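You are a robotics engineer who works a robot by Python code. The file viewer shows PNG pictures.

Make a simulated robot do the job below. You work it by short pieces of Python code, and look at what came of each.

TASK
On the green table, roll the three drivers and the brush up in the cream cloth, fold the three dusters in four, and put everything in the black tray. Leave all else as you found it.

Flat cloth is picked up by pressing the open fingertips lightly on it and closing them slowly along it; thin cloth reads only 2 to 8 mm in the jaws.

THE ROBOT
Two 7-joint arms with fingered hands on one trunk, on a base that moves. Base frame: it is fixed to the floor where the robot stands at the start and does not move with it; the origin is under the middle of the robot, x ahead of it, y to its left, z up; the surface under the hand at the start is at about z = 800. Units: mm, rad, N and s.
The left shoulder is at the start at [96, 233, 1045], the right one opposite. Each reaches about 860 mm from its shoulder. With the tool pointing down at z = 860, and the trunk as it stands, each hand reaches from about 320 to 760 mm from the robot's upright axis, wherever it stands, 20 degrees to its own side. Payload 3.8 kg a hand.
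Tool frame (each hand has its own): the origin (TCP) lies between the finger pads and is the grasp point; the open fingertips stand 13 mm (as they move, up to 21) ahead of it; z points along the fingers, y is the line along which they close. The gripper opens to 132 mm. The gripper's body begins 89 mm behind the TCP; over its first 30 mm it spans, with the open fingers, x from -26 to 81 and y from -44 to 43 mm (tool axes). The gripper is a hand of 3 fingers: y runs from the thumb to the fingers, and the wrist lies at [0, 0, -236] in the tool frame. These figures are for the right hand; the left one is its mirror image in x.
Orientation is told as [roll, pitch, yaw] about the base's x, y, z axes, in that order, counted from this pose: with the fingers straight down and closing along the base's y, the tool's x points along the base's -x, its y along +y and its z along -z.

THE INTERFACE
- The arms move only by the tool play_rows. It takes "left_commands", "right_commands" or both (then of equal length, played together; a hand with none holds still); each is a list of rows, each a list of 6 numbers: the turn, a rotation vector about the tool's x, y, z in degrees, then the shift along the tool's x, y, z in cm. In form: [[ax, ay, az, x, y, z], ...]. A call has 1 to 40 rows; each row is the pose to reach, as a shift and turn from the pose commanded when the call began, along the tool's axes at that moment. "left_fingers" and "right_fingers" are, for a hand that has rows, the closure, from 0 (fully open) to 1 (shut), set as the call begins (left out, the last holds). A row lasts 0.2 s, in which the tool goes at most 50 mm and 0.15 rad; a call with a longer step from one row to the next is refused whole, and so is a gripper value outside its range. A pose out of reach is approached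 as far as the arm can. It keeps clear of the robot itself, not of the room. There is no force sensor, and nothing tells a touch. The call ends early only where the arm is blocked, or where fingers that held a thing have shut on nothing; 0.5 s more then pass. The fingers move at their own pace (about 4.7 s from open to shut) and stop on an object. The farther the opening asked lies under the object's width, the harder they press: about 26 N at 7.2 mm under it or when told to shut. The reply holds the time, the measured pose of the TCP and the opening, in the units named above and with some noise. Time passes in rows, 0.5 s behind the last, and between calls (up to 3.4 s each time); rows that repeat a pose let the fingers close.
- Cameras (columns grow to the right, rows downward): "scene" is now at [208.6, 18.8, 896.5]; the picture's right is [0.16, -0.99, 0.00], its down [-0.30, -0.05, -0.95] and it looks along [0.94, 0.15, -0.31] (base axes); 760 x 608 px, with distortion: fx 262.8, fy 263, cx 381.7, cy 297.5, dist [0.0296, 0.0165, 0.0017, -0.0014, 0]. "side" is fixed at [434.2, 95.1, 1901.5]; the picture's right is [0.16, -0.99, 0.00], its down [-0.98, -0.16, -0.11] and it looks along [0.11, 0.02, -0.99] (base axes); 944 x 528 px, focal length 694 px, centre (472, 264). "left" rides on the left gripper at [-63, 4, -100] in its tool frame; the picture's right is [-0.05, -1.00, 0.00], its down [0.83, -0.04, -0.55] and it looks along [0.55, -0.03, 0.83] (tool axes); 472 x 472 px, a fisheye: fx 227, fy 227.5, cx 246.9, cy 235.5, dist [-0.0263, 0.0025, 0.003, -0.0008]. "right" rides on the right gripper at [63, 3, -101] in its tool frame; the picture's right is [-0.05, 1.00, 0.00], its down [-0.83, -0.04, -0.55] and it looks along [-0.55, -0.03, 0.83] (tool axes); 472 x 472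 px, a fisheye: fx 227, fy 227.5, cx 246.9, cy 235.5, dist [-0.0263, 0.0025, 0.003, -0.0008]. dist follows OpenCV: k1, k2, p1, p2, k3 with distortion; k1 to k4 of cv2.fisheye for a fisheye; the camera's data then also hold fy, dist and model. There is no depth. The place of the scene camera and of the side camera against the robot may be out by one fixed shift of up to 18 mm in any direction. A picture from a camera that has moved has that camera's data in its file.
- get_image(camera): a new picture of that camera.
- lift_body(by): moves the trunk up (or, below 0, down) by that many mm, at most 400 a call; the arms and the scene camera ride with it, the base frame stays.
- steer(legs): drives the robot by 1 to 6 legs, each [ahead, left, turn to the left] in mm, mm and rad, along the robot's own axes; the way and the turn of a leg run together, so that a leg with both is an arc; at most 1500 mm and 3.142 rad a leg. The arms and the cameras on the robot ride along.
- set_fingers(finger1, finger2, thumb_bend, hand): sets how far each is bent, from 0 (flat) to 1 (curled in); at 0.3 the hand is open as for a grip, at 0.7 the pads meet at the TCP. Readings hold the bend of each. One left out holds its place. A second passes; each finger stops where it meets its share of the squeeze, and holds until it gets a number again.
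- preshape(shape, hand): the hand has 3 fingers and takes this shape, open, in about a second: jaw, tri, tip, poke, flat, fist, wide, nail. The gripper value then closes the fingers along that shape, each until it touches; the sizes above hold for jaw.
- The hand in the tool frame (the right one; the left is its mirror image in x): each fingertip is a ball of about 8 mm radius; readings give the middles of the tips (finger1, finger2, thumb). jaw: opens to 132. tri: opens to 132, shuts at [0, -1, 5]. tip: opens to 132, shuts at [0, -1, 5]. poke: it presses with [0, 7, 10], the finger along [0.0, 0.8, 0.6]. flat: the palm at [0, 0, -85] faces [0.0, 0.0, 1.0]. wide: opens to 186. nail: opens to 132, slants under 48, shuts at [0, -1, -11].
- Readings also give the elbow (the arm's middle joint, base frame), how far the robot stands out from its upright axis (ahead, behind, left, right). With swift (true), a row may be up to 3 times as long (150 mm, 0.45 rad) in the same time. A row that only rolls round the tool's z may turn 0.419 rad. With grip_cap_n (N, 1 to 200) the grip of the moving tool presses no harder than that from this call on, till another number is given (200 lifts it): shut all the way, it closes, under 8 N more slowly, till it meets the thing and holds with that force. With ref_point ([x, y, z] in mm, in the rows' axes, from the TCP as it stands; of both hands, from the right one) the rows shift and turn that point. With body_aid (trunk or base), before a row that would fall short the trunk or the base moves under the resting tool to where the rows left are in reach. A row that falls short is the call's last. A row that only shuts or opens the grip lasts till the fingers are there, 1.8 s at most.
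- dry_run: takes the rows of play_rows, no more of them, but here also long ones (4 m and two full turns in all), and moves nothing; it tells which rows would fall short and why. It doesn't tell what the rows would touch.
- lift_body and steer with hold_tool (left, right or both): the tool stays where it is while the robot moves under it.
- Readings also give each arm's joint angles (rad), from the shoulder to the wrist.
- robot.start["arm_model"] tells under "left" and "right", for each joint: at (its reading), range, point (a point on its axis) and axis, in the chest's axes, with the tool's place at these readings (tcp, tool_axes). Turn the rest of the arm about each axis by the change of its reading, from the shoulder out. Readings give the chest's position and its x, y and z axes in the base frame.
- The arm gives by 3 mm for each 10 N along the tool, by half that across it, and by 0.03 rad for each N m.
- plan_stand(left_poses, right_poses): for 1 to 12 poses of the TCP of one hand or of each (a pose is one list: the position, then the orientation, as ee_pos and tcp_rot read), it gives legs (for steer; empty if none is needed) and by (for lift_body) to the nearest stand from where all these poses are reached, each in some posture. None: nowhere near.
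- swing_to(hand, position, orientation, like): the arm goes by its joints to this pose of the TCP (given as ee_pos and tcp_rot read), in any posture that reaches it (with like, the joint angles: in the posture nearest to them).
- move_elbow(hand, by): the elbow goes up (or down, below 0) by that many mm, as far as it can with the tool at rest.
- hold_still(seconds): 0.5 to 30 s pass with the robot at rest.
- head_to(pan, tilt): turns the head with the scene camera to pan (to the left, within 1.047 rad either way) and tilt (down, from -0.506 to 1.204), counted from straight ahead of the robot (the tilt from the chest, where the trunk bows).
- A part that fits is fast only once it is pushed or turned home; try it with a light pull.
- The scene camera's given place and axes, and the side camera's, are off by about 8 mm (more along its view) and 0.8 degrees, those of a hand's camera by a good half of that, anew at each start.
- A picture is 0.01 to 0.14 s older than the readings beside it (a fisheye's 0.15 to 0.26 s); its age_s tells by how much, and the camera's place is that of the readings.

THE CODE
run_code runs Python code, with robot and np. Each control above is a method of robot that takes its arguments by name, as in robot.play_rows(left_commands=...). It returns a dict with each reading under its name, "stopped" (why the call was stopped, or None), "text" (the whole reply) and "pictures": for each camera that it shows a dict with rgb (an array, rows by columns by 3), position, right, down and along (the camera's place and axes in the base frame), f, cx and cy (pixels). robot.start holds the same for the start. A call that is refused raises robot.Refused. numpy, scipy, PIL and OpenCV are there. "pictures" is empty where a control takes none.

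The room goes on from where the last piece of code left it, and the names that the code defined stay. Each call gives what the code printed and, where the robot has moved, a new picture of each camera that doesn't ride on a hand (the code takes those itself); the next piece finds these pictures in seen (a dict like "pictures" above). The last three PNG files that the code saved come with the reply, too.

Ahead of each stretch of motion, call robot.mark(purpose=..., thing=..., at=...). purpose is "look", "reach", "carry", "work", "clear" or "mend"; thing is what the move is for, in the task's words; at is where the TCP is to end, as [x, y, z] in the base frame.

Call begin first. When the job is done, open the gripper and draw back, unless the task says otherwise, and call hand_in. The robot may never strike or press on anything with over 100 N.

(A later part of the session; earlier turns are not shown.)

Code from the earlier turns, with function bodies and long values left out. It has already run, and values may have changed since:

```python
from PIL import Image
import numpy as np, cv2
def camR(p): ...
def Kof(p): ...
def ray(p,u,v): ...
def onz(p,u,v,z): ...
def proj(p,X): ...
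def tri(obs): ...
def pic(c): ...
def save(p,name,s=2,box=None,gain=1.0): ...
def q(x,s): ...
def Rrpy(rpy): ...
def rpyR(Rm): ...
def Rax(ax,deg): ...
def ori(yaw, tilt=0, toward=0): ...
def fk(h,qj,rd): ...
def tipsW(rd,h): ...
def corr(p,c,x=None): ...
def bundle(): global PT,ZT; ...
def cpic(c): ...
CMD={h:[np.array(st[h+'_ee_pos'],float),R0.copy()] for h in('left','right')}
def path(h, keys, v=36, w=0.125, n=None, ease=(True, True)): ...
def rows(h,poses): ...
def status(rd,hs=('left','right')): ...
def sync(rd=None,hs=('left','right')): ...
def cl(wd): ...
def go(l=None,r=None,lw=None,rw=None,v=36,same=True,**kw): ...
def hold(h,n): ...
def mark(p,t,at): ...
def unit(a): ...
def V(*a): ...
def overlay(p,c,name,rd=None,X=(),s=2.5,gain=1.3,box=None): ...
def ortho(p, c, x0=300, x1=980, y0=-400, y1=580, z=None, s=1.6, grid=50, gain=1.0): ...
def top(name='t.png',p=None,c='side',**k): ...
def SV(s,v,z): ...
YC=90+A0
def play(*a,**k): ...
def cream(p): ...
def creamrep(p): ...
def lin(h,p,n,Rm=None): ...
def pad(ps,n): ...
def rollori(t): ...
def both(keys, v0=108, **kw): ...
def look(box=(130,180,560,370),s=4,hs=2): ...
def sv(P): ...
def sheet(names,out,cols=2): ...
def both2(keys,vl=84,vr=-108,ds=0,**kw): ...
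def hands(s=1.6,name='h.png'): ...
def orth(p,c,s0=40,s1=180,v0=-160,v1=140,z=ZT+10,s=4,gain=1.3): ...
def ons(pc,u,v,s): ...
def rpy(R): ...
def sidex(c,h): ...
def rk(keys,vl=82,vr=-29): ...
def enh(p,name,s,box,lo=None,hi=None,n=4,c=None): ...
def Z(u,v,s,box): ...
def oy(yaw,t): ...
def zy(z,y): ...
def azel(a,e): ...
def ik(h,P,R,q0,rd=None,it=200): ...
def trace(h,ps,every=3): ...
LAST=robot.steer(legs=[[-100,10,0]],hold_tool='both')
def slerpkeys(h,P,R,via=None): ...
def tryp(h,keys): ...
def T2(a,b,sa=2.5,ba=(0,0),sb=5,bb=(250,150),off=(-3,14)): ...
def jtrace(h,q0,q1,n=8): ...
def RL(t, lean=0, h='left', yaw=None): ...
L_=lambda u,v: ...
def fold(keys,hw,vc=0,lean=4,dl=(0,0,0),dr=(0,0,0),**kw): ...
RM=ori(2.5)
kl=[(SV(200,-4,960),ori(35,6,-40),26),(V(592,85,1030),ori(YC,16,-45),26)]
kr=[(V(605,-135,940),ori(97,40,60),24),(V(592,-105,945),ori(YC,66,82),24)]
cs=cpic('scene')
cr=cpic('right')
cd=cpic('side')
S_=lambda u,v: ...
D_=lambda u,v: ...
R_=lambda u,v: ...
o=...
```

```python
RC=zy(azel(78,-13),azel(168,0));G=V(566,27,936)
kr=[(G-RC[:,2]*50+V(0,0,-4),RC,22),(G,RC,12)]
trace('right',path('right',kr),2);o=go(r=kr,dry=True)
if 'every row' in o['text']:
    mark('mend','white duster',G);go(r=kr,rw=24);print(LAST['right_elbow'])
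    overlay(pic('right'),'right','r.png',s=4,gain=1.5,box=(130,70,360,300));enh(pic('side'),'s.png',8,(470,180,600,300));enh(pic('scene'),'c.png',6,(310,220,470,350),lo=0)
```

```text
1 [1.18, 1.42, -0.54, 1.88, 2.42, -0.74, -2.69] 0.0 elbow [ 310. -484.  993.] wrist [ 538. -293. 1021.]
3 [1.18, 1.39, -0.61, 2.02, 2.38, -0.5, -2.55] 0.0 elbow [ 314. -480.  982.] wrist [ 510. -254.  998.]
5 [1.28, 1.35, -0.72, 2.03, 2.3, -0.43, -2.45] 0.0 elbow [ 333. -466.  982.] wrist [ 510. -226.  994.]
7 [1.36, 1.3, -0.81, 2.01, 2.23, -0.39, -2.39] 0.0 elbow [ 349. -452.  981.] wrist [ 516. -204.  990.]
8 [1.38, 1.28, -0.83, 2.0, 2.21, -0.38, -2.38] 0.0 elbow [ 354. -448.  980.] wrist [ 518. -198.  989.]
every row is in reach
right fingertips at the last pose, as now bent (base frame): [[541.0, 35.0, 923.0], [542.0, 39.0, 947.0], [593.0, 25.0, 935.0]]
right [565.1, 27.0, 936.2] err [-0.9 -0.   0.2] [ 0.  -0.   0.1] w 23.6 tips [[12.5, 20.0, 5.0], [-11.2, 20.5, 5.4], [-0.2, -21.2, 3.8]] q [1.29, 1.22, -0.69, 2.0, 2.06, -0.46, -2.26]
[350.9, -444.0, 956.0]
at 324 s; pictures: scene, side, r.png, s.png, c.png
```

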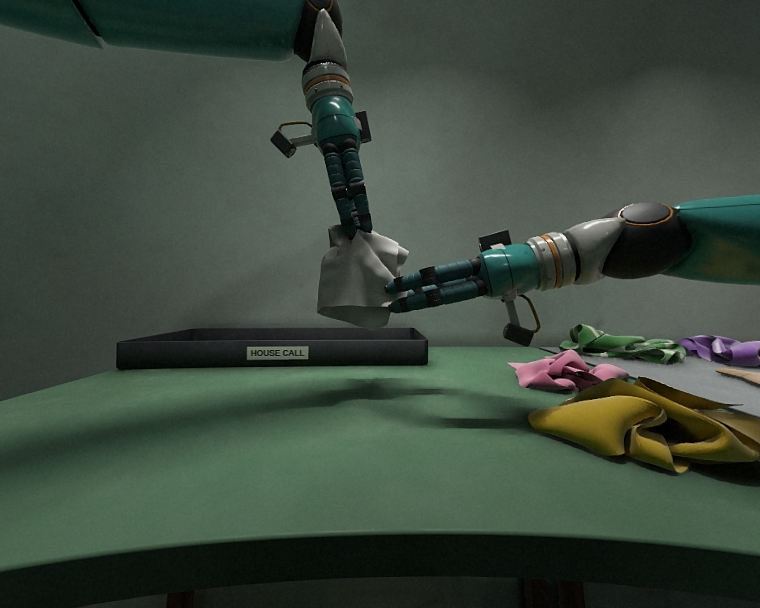

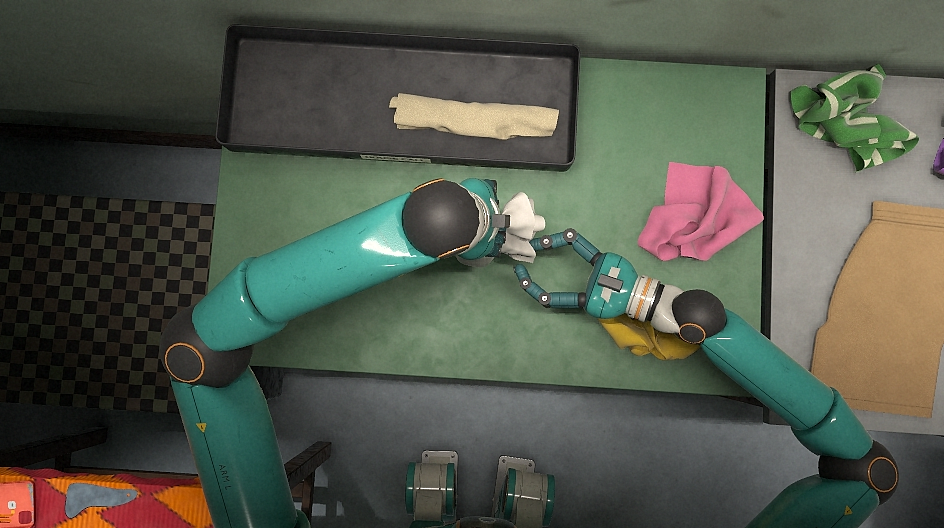

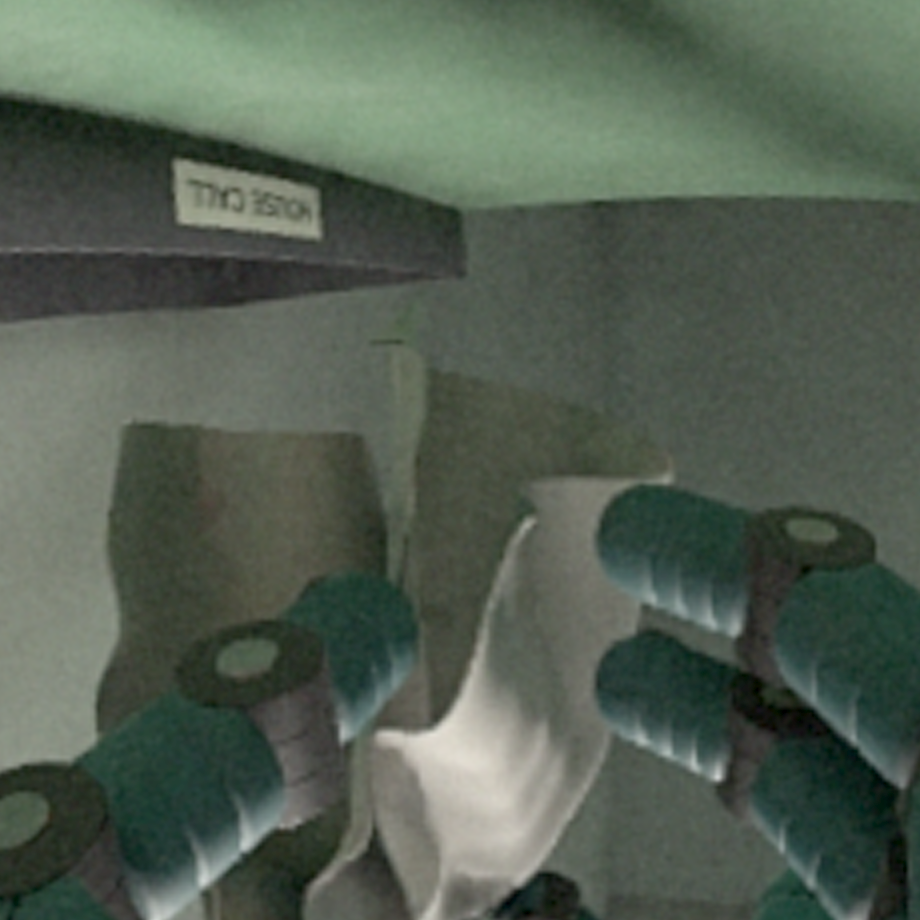

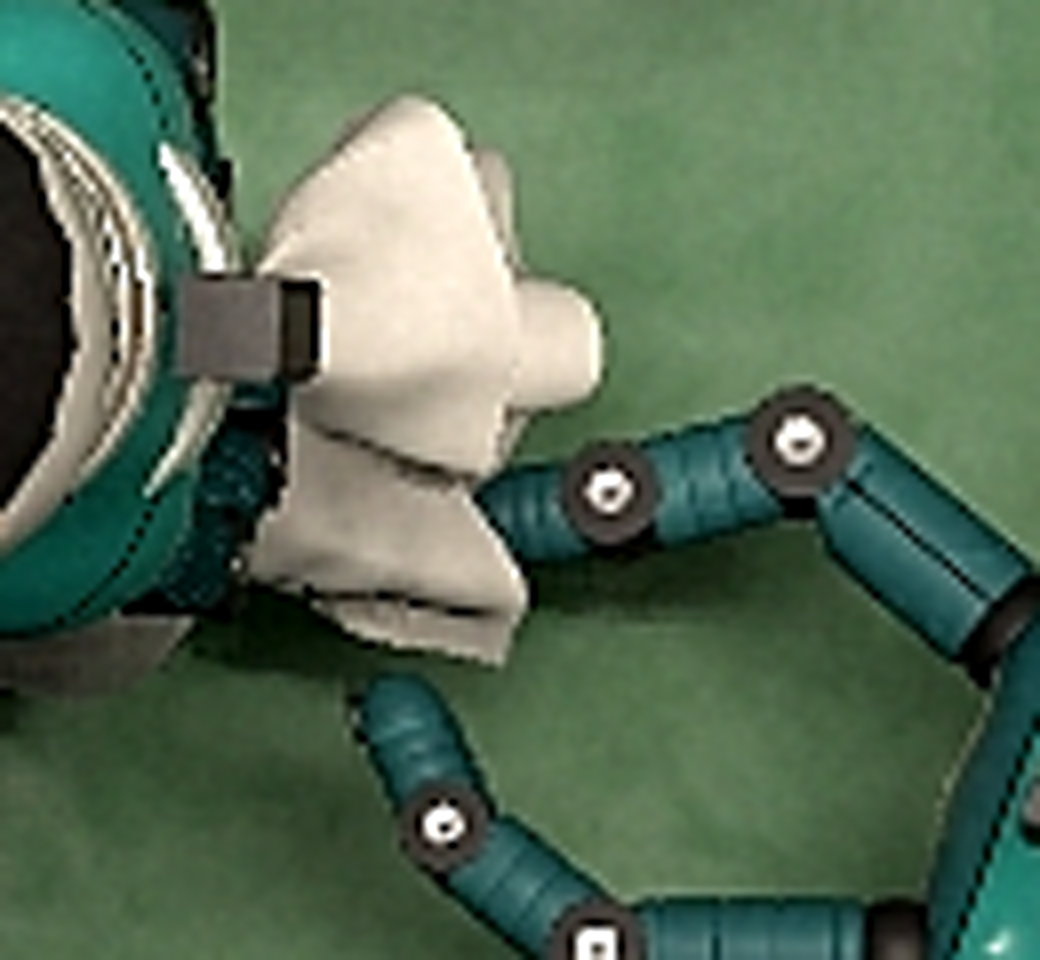

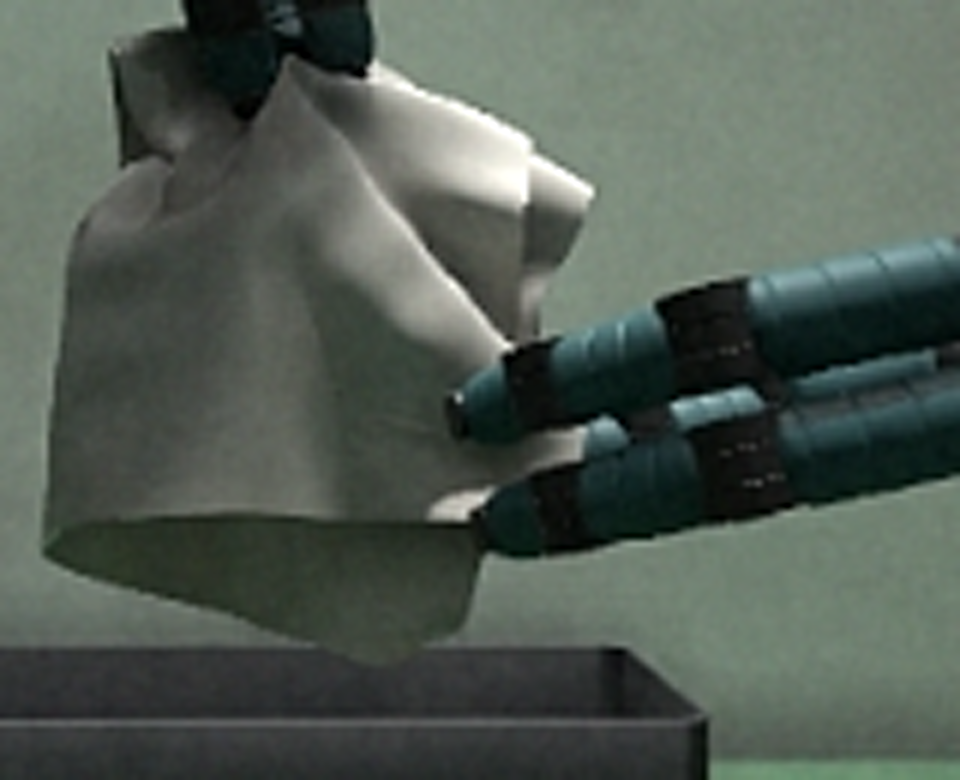

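```python
play(r=hold('right',1),rw=0,grip_cap_n=20)
overlay(pic('right'),'right','r0.png',s=3,gain=1.5,box=(130,70,360,300))
Pl=CMD['left'][0].copy()
kl=[(Pl+V(0,6,3),ori(YC,18,-48),4),(V(580,160,1030),ori(98,40,-58),30),(V(560,190,990),zy(azel(-64,-18),azel(-154,0)),22)]
kr=[(V(570,15,975),zy(azel(74,-25),azel(168,0)),14),(V(590,0,1085),ori(80,42,66),26),(V(605,20,1150),ori(30,38,68),30),(V(612,35,1155),ori(-26,38,66),30)]
pl_=hold('left',1)+path('left',kl);pr_=hold('right',5)+path('right',kr)
trace('left',pl_,4);trace('right',pr_,5);o=play(pl_,pr_,dry=True)
```

```text
right [565.0, 26.7, 936.0] err [-1.  -0.3  0. ] [-0.  -0.1  0.1] w 0.0 tips [[12.7, 2.2, 6.0], [-11.0, 4.9, 5.8], [-0.1, -5.1, 4.4]] q [1.29, 1.23, -0.69, 2.0, 2.06, -0.46, -2.26]
3 [2.27, 1.02, -1.12, 1.57, -1.34, 1.51, 1.13] 0.0 elbow [ 371.  410. 1143.] wrist [ 532.  182. 1250.]
7 [1.9, 1.42, -0.91, 1.85, -1.15, 1.05, 1.04] 0.0 elbow [ 285.  520. 1092.] wrist [ 492.  324. 1183.]
11 [1.42, 1.58, -0.74, 1.98, -0.73, 0.58, 0.74] 0.0 elbow [ 221.  559. 1054.] wrist [ 465.  387. 1077.]
12 [1.35, 1.59, -0.7, 1.99, -0.65, 0.54, 0.68] 0.0 elbow [ 216.  562. 1048.] wrist [ 461.  392. 1063.]
4 [1.29, 1.22, -0.69, 2.0, 2.06, -0.46, -2.26] 0.0 elbow [ 351. -444.  956.] wrist [ 518. -198.  989.]
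9 [1.89, 1.33, -0.91, 1.93, 1.86, -0.93, -1.77] 0.0 elbow [ 381. -422. 1081.] wrist [ 517. -171. 1169.]
14 [2.23, 1.17, -0.96, 1.62, 1.89, -1.34, -1.66] 0.0 elbow [ 405. -365. 1144.] wrist [ 532. -139. 1292.]
19 [2.37, 1.07, -1.04, 1.42, 1.95, -1.44, -1.07] 0.0 elbow [ 411. -329. 1174.] wrist [ 549. -117. 1334.]
24 [2.43, 1.04, -1.11, 1.37, 1.98, -1.42, -0.48] 0.0 elbow [ 410. -318. 1186.] wrist [ 553. -106. 1340.]
29 [2.47, 1.04, -1.17, 1.36, 1.99, -1.39, -0.03] 0.0 elbow [ 407. -313. 1194.] wrist [ 553.  -98. 1341.]
every row is in reach
left fingertips at the last pose, as now bent (base frame): [[555.0, 186.0, 977.0], [558.0, 181.0, 1000.0], [566.0, 189.0, 989.0]]
right fingertips at the last pose, as now bent (base frame): [[603.0, 45.0, 1152.0], [626.0, 37.0, 1153.0], [611.0, 34.0, 1148.0]]
at 327 s; pictures: scene, side, r0.png
```

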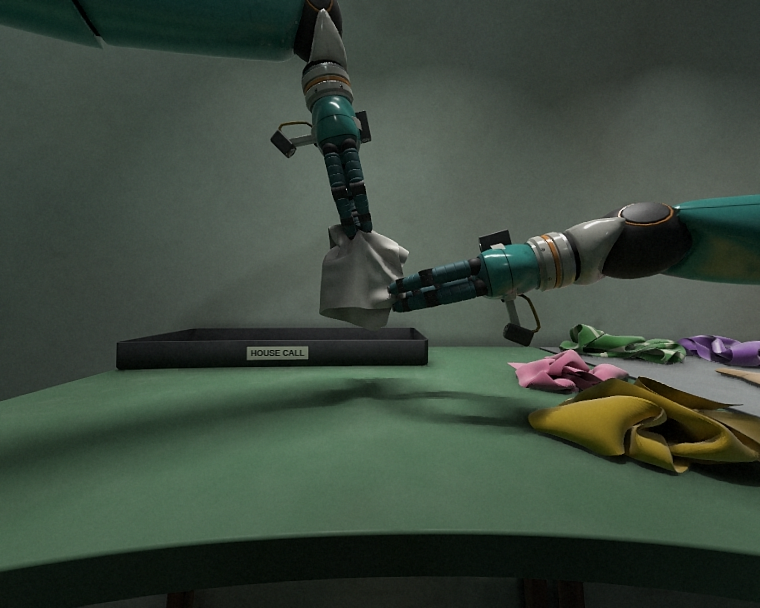

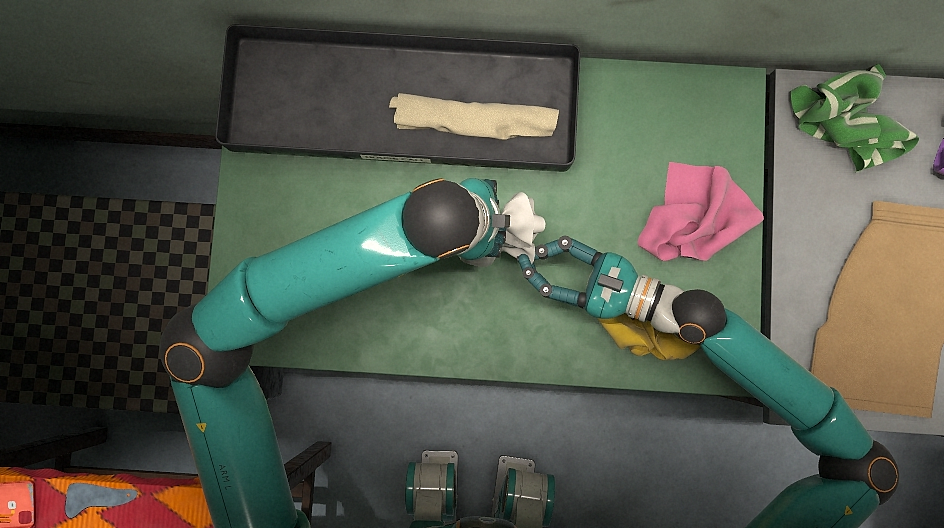

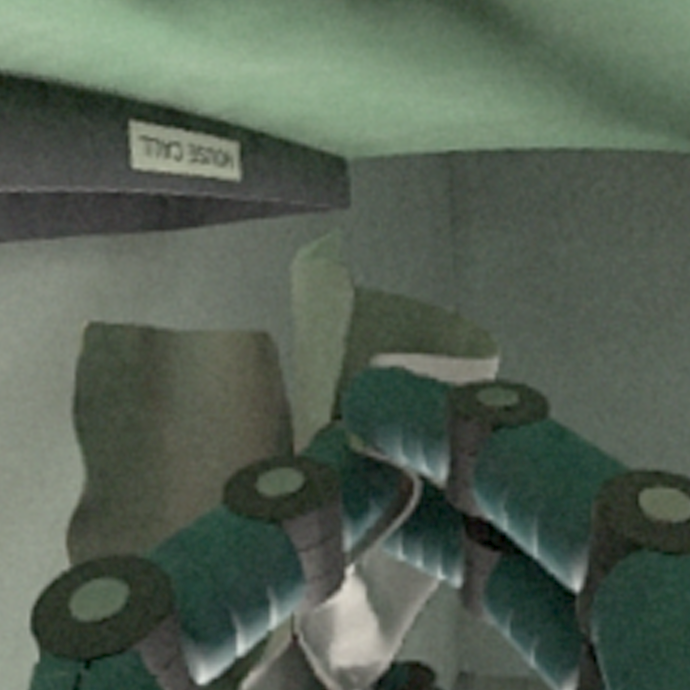

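```python
mark('mend','white duster',V(612,35,1155))
play(pl_,pr_,lw=26);print(LAST['left_elbow'])
hands(s=2);enh(pic('scene'),'c.png',4,(270,130,520,410),c='scene',lo=0);enh(pic('side'),'s.png',7,(430,150,600,300),c='side')
```

```text
left [559.9, 189.8, 990.1] err [-0.1 -0.2  0.1] [-0.   0.   0.1] w 26.4 tips [[-11.9, 20.5, 6.0], [11.9, 20.9, 5.3], [0.1, -21.6, 3.7]] q [1.35, 1.58, -0.69, 1.99, -0.67, 0.54, 0.69]
right [611.5, 35.4, 1155.1] err [-0.5  0.4  0.1] [-0.1  0.2 -0.1] w 0.0 tips [[11.9, 0.0, 4.5], [-12.2, 4.4, 6.5], [0.0, -3.4, 3.6]] q [2.46, 1.03, -1.16, 1.36, 1.98, -1.4, -0.02]
[216.0, 561.9, 1047.0]
at 337 s; pictures: scene, side, h.png, c.png, s.png
```

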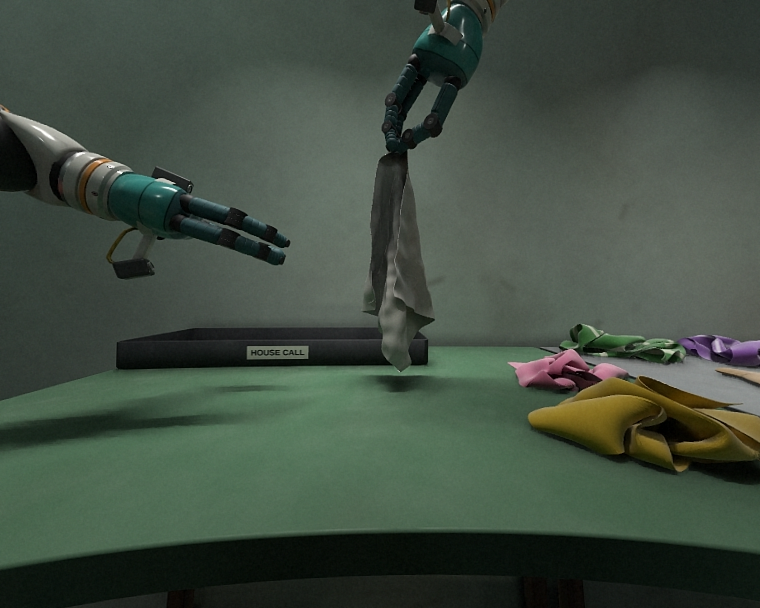

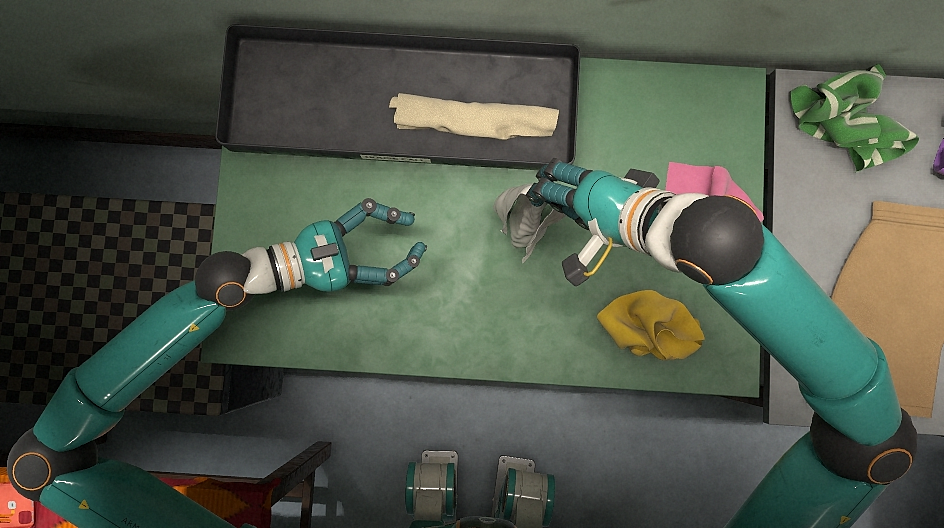

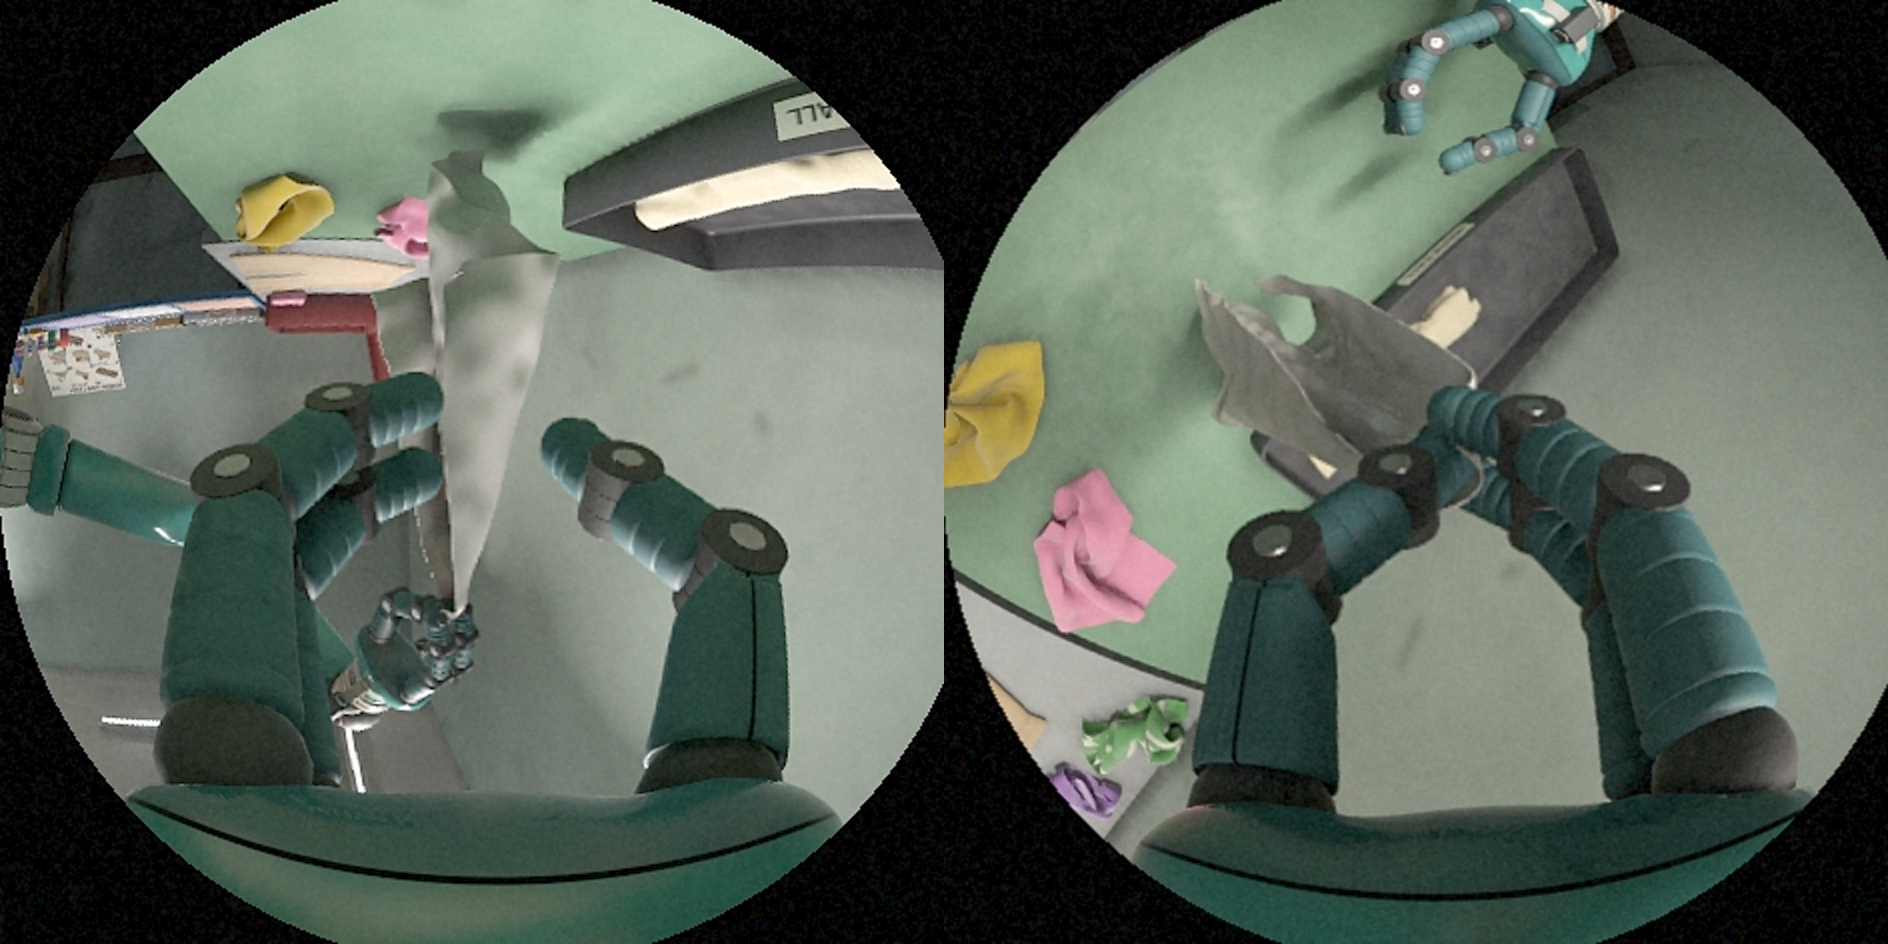

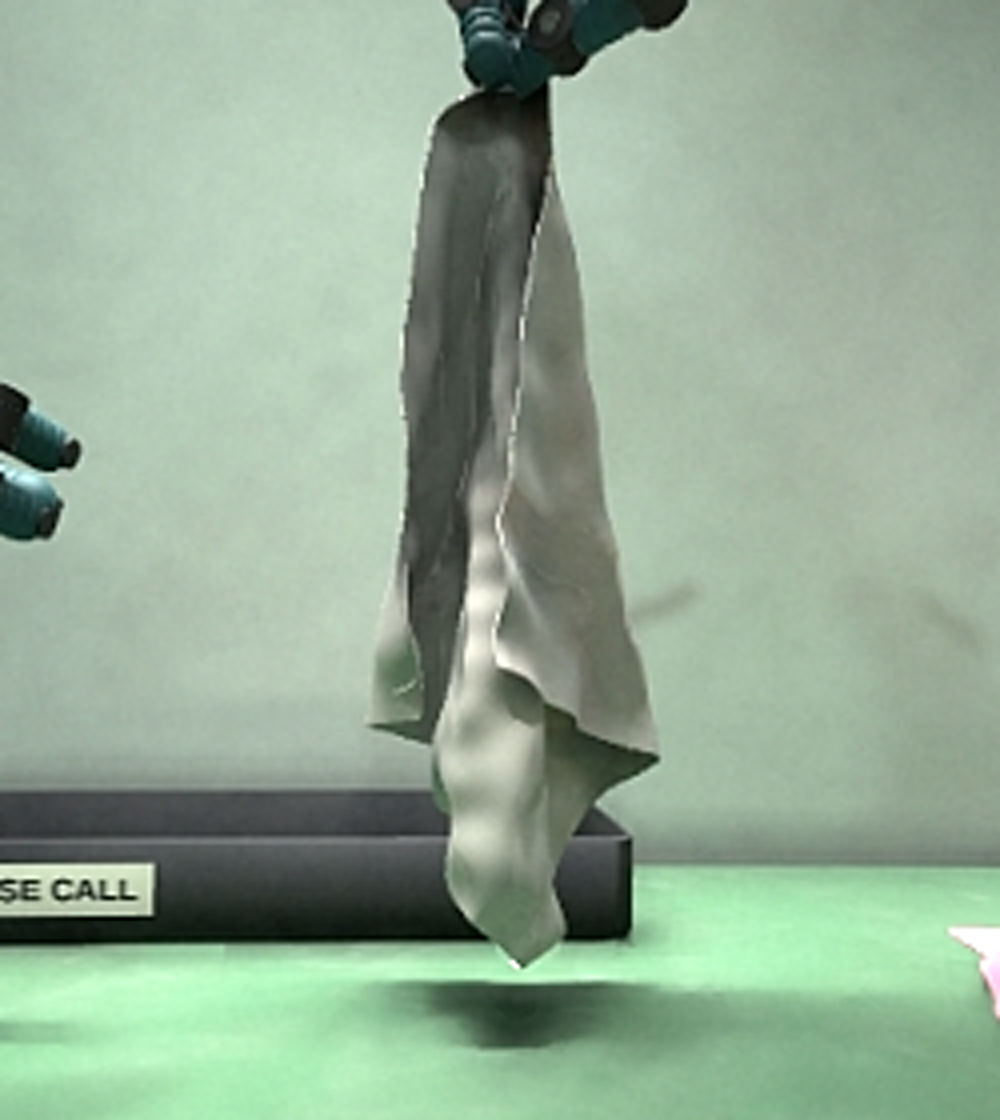

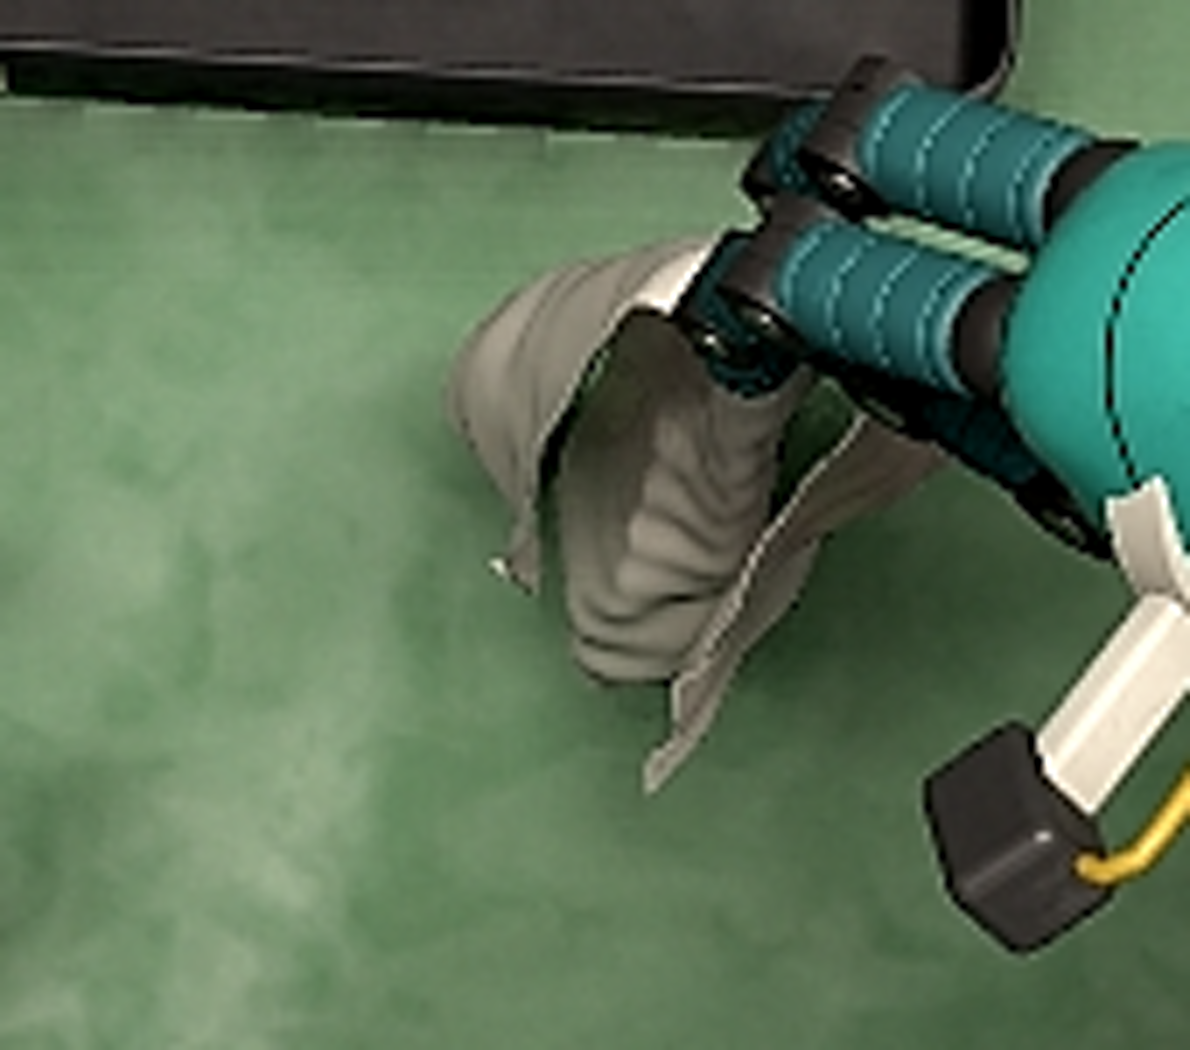

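```python
enh(pic('left'),'l.png',9,(175,65,295,205),c='left');enh(pic('scene'),'c.png',12,(352,255,442,345),c='scene',lo=0);enh(pic('right'),'r.png',9,(115,125,245,235),c='right')
```

```text
at 337 s; pictures: l.png, c.png, r.png
```

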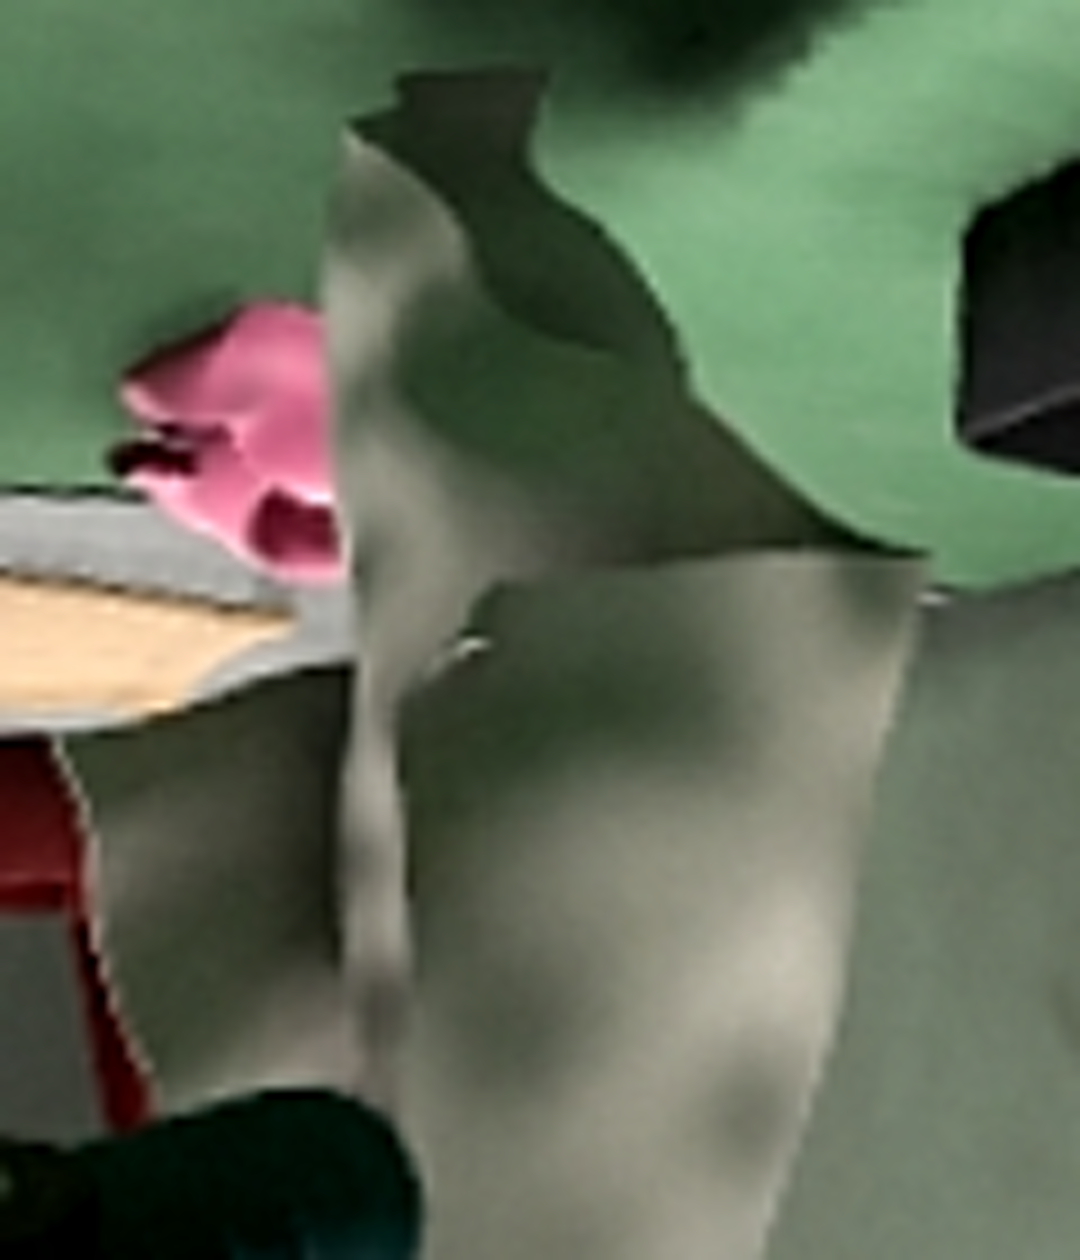

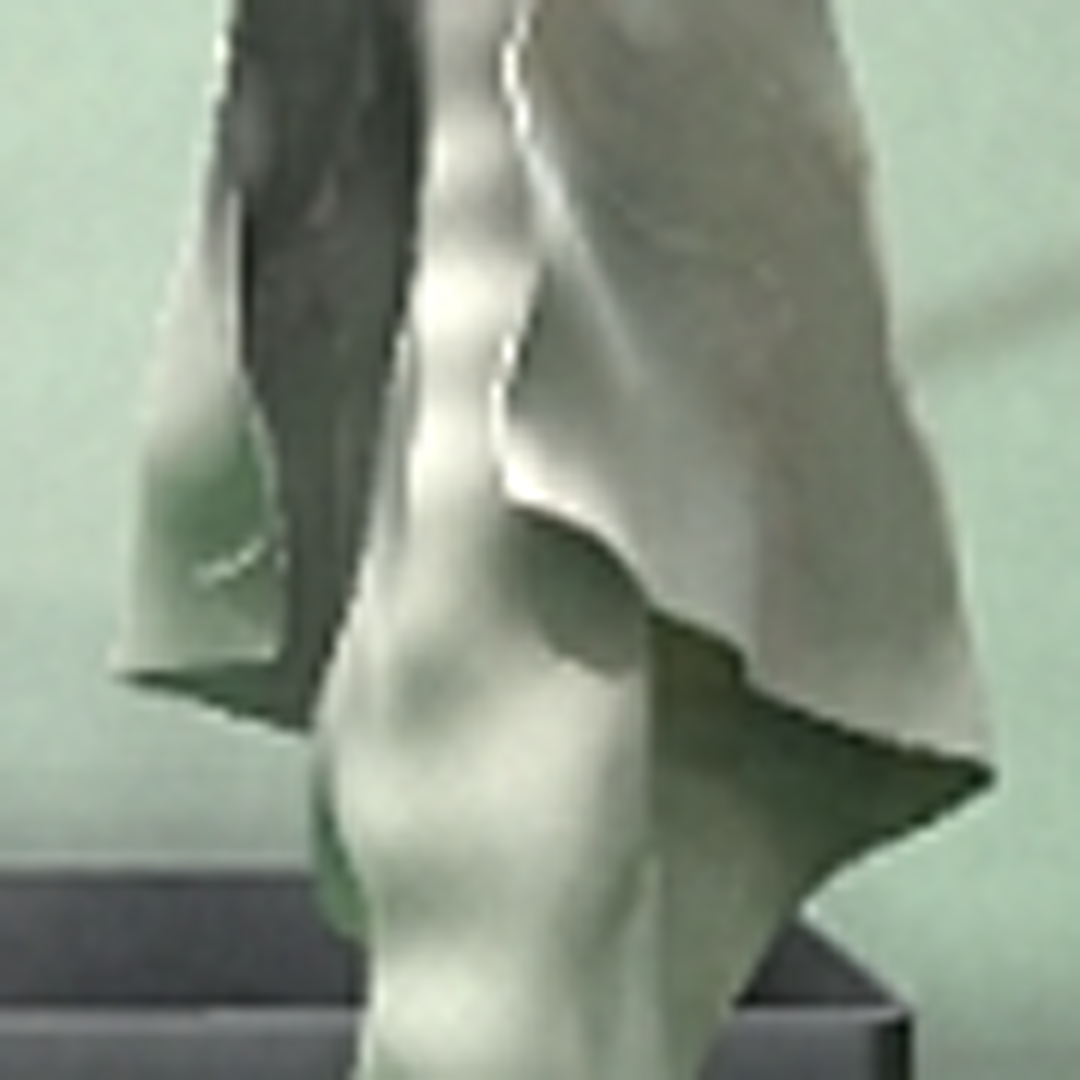

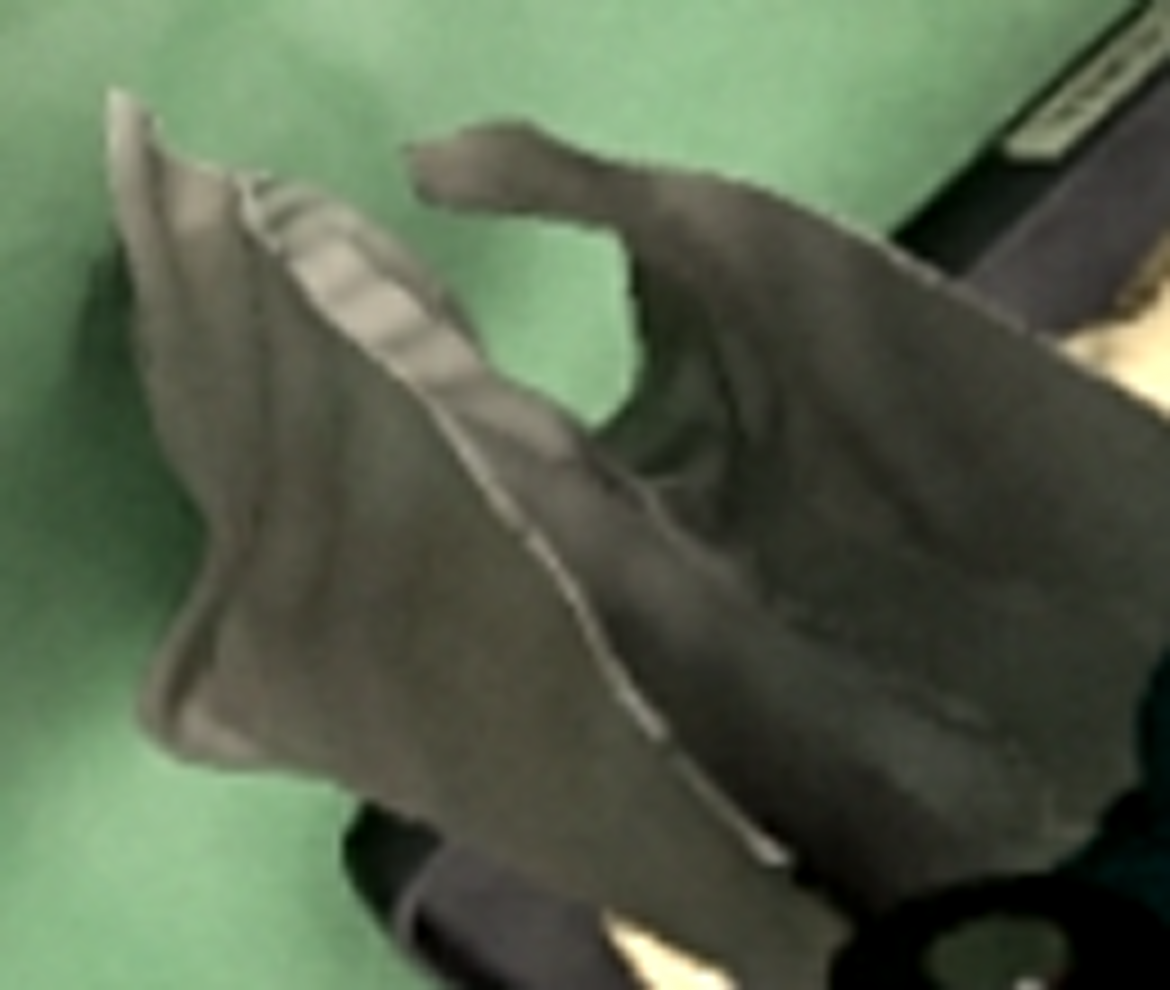

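```python
import time, inspect
P={c:pic(c) for c in('scene','side','left','right')}
enh(P['side'],'a.png',6,(440,190,600,330),c='side')
enh(P['scene'],'b.png',6,(310,160,470,340),c='scene')
a=np.hstack([P['left']['rgb'],P['right']['rgb']]);Image.fromarray(cv2.resize(a,None,fx=2,fy=2,interpolation=cv2.INTER_CUBIC)).save('c.png')
status(LAST)
```

```text
left [559.9, 189.8, 990.1] err [-0.1 -0.2  0.1] [-0.   0.   0.1] w 26.4 tips [[-11.9, 20.5, 6.0], [11.9, 20.9, 5.3], [0.1, -21.6, 3.7]] q [1.35, 1.58, -0.69, 1.99, -0.67, 0.54, 0.69]
right [611.5, 35.4, 1155.1] err [-0.5  0.4  0.1] [-0.1  0.2 -0.1] w 0.0 tips [[11.9, 0.0, 4.5], [-12.2, 4.4, 6.5], [0.0, -3.4, 3.6]] q [2.46, 1.03, -1.16, 1.36, 1.98, -1.4, -0.02]
at 337 s; pictures: a.png, b.png, c.png
```

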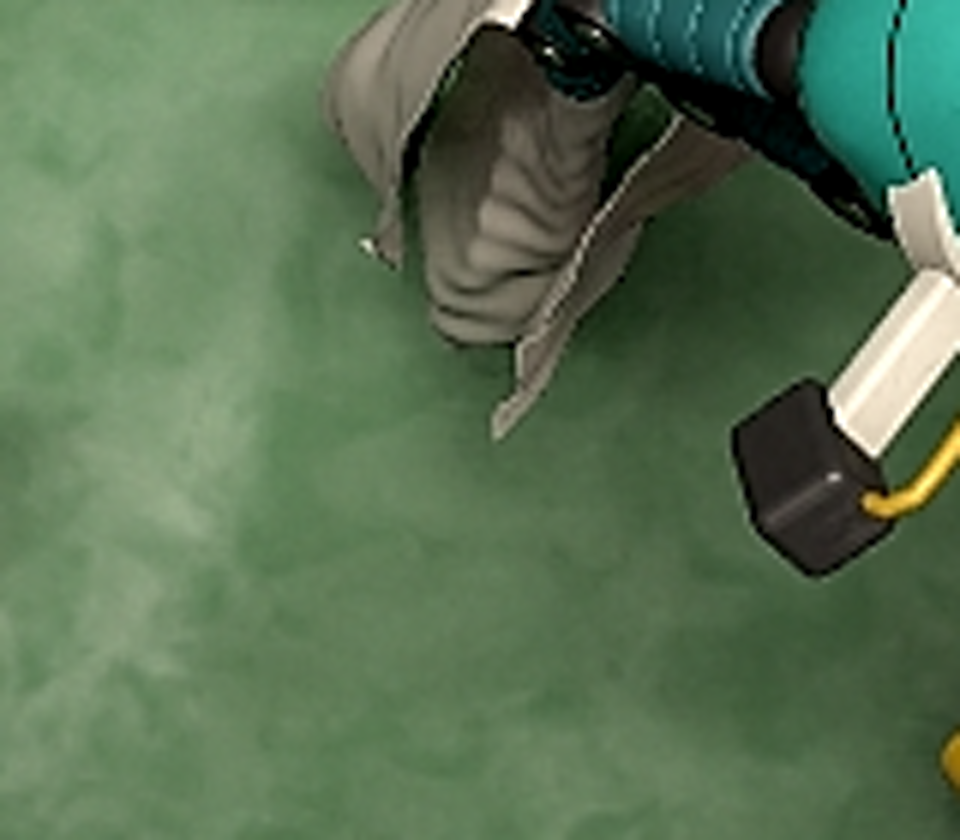

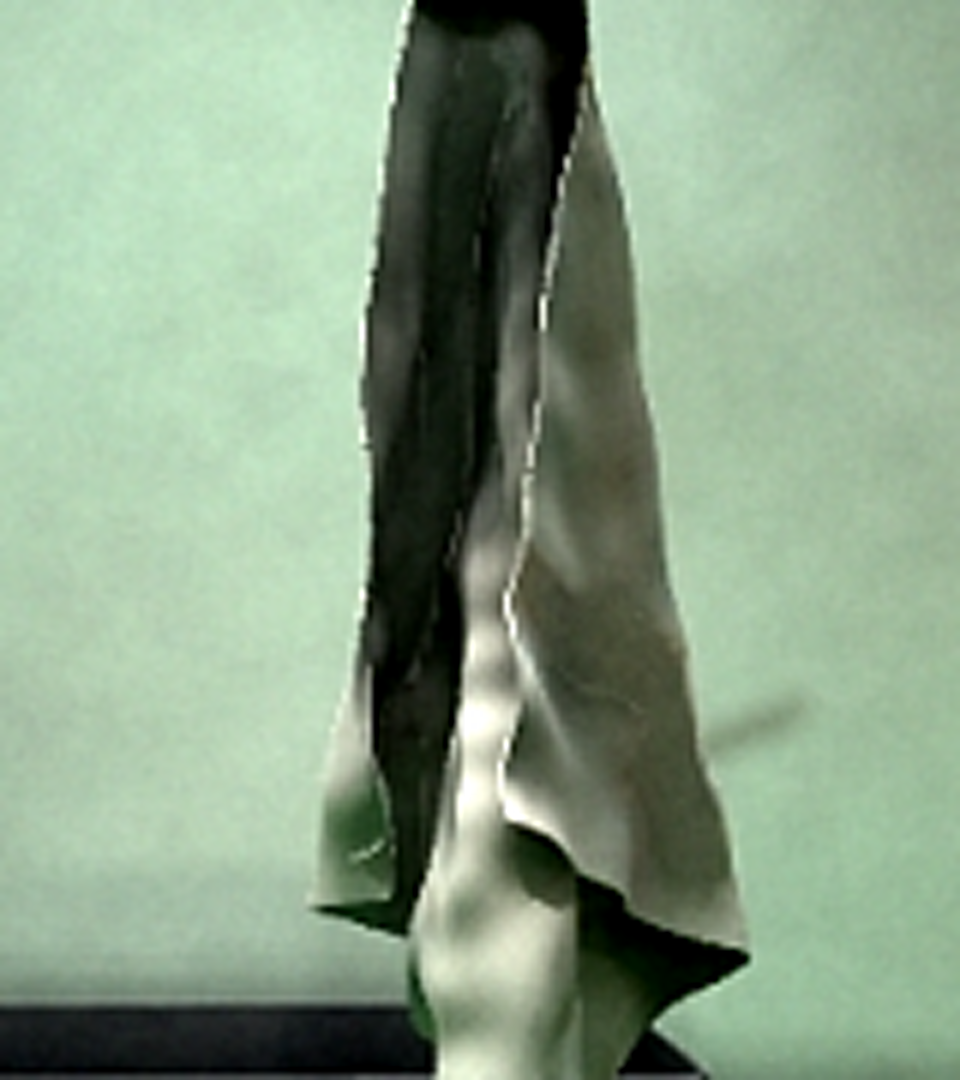

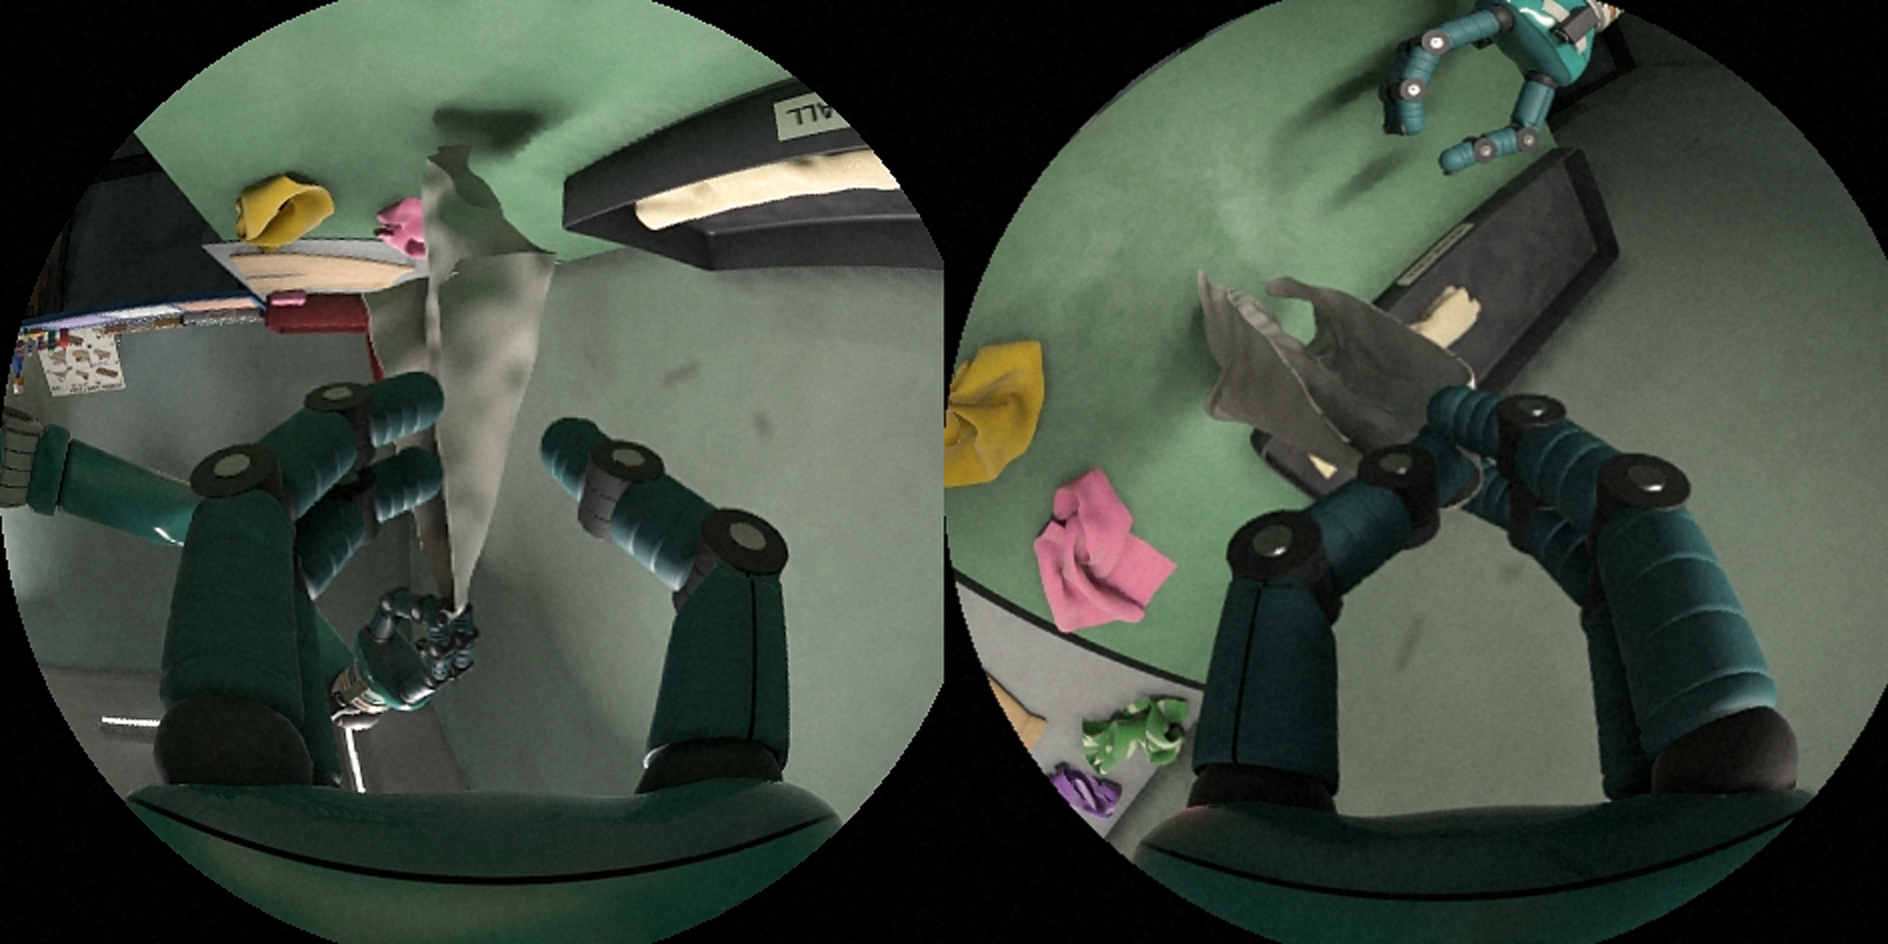

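```python
enh(P['left'],'a.png',7,(170,60,300,200),c='left')
enh(P['right'],'b.png',7,(110,110,250,250),c='right')
C={c:corr(P[c],c) for c in P}
print('a',tri([(C['side'],506,234),(C['scene'],375,309),(C['right'],160,142),(C['left'],225,135)]))
print('b',tri([(C['side'],523,263),(C['scene'],394,297),(C['right'],128,135),(C['left'],181,147)]))
```

```text
a (array([593.4,  65.5, 921.2]), [1.3589349760640137, 3.187002607977366, 2.629539017259966, 2.5687396256286887])
b (array([553.8,  36.3, 935.9]), [0.7966074266773673, 0.7365324774779504, 1.0731317985544309, 0.709431010171235])
at 337 s; pictures: a.png, b.png
```

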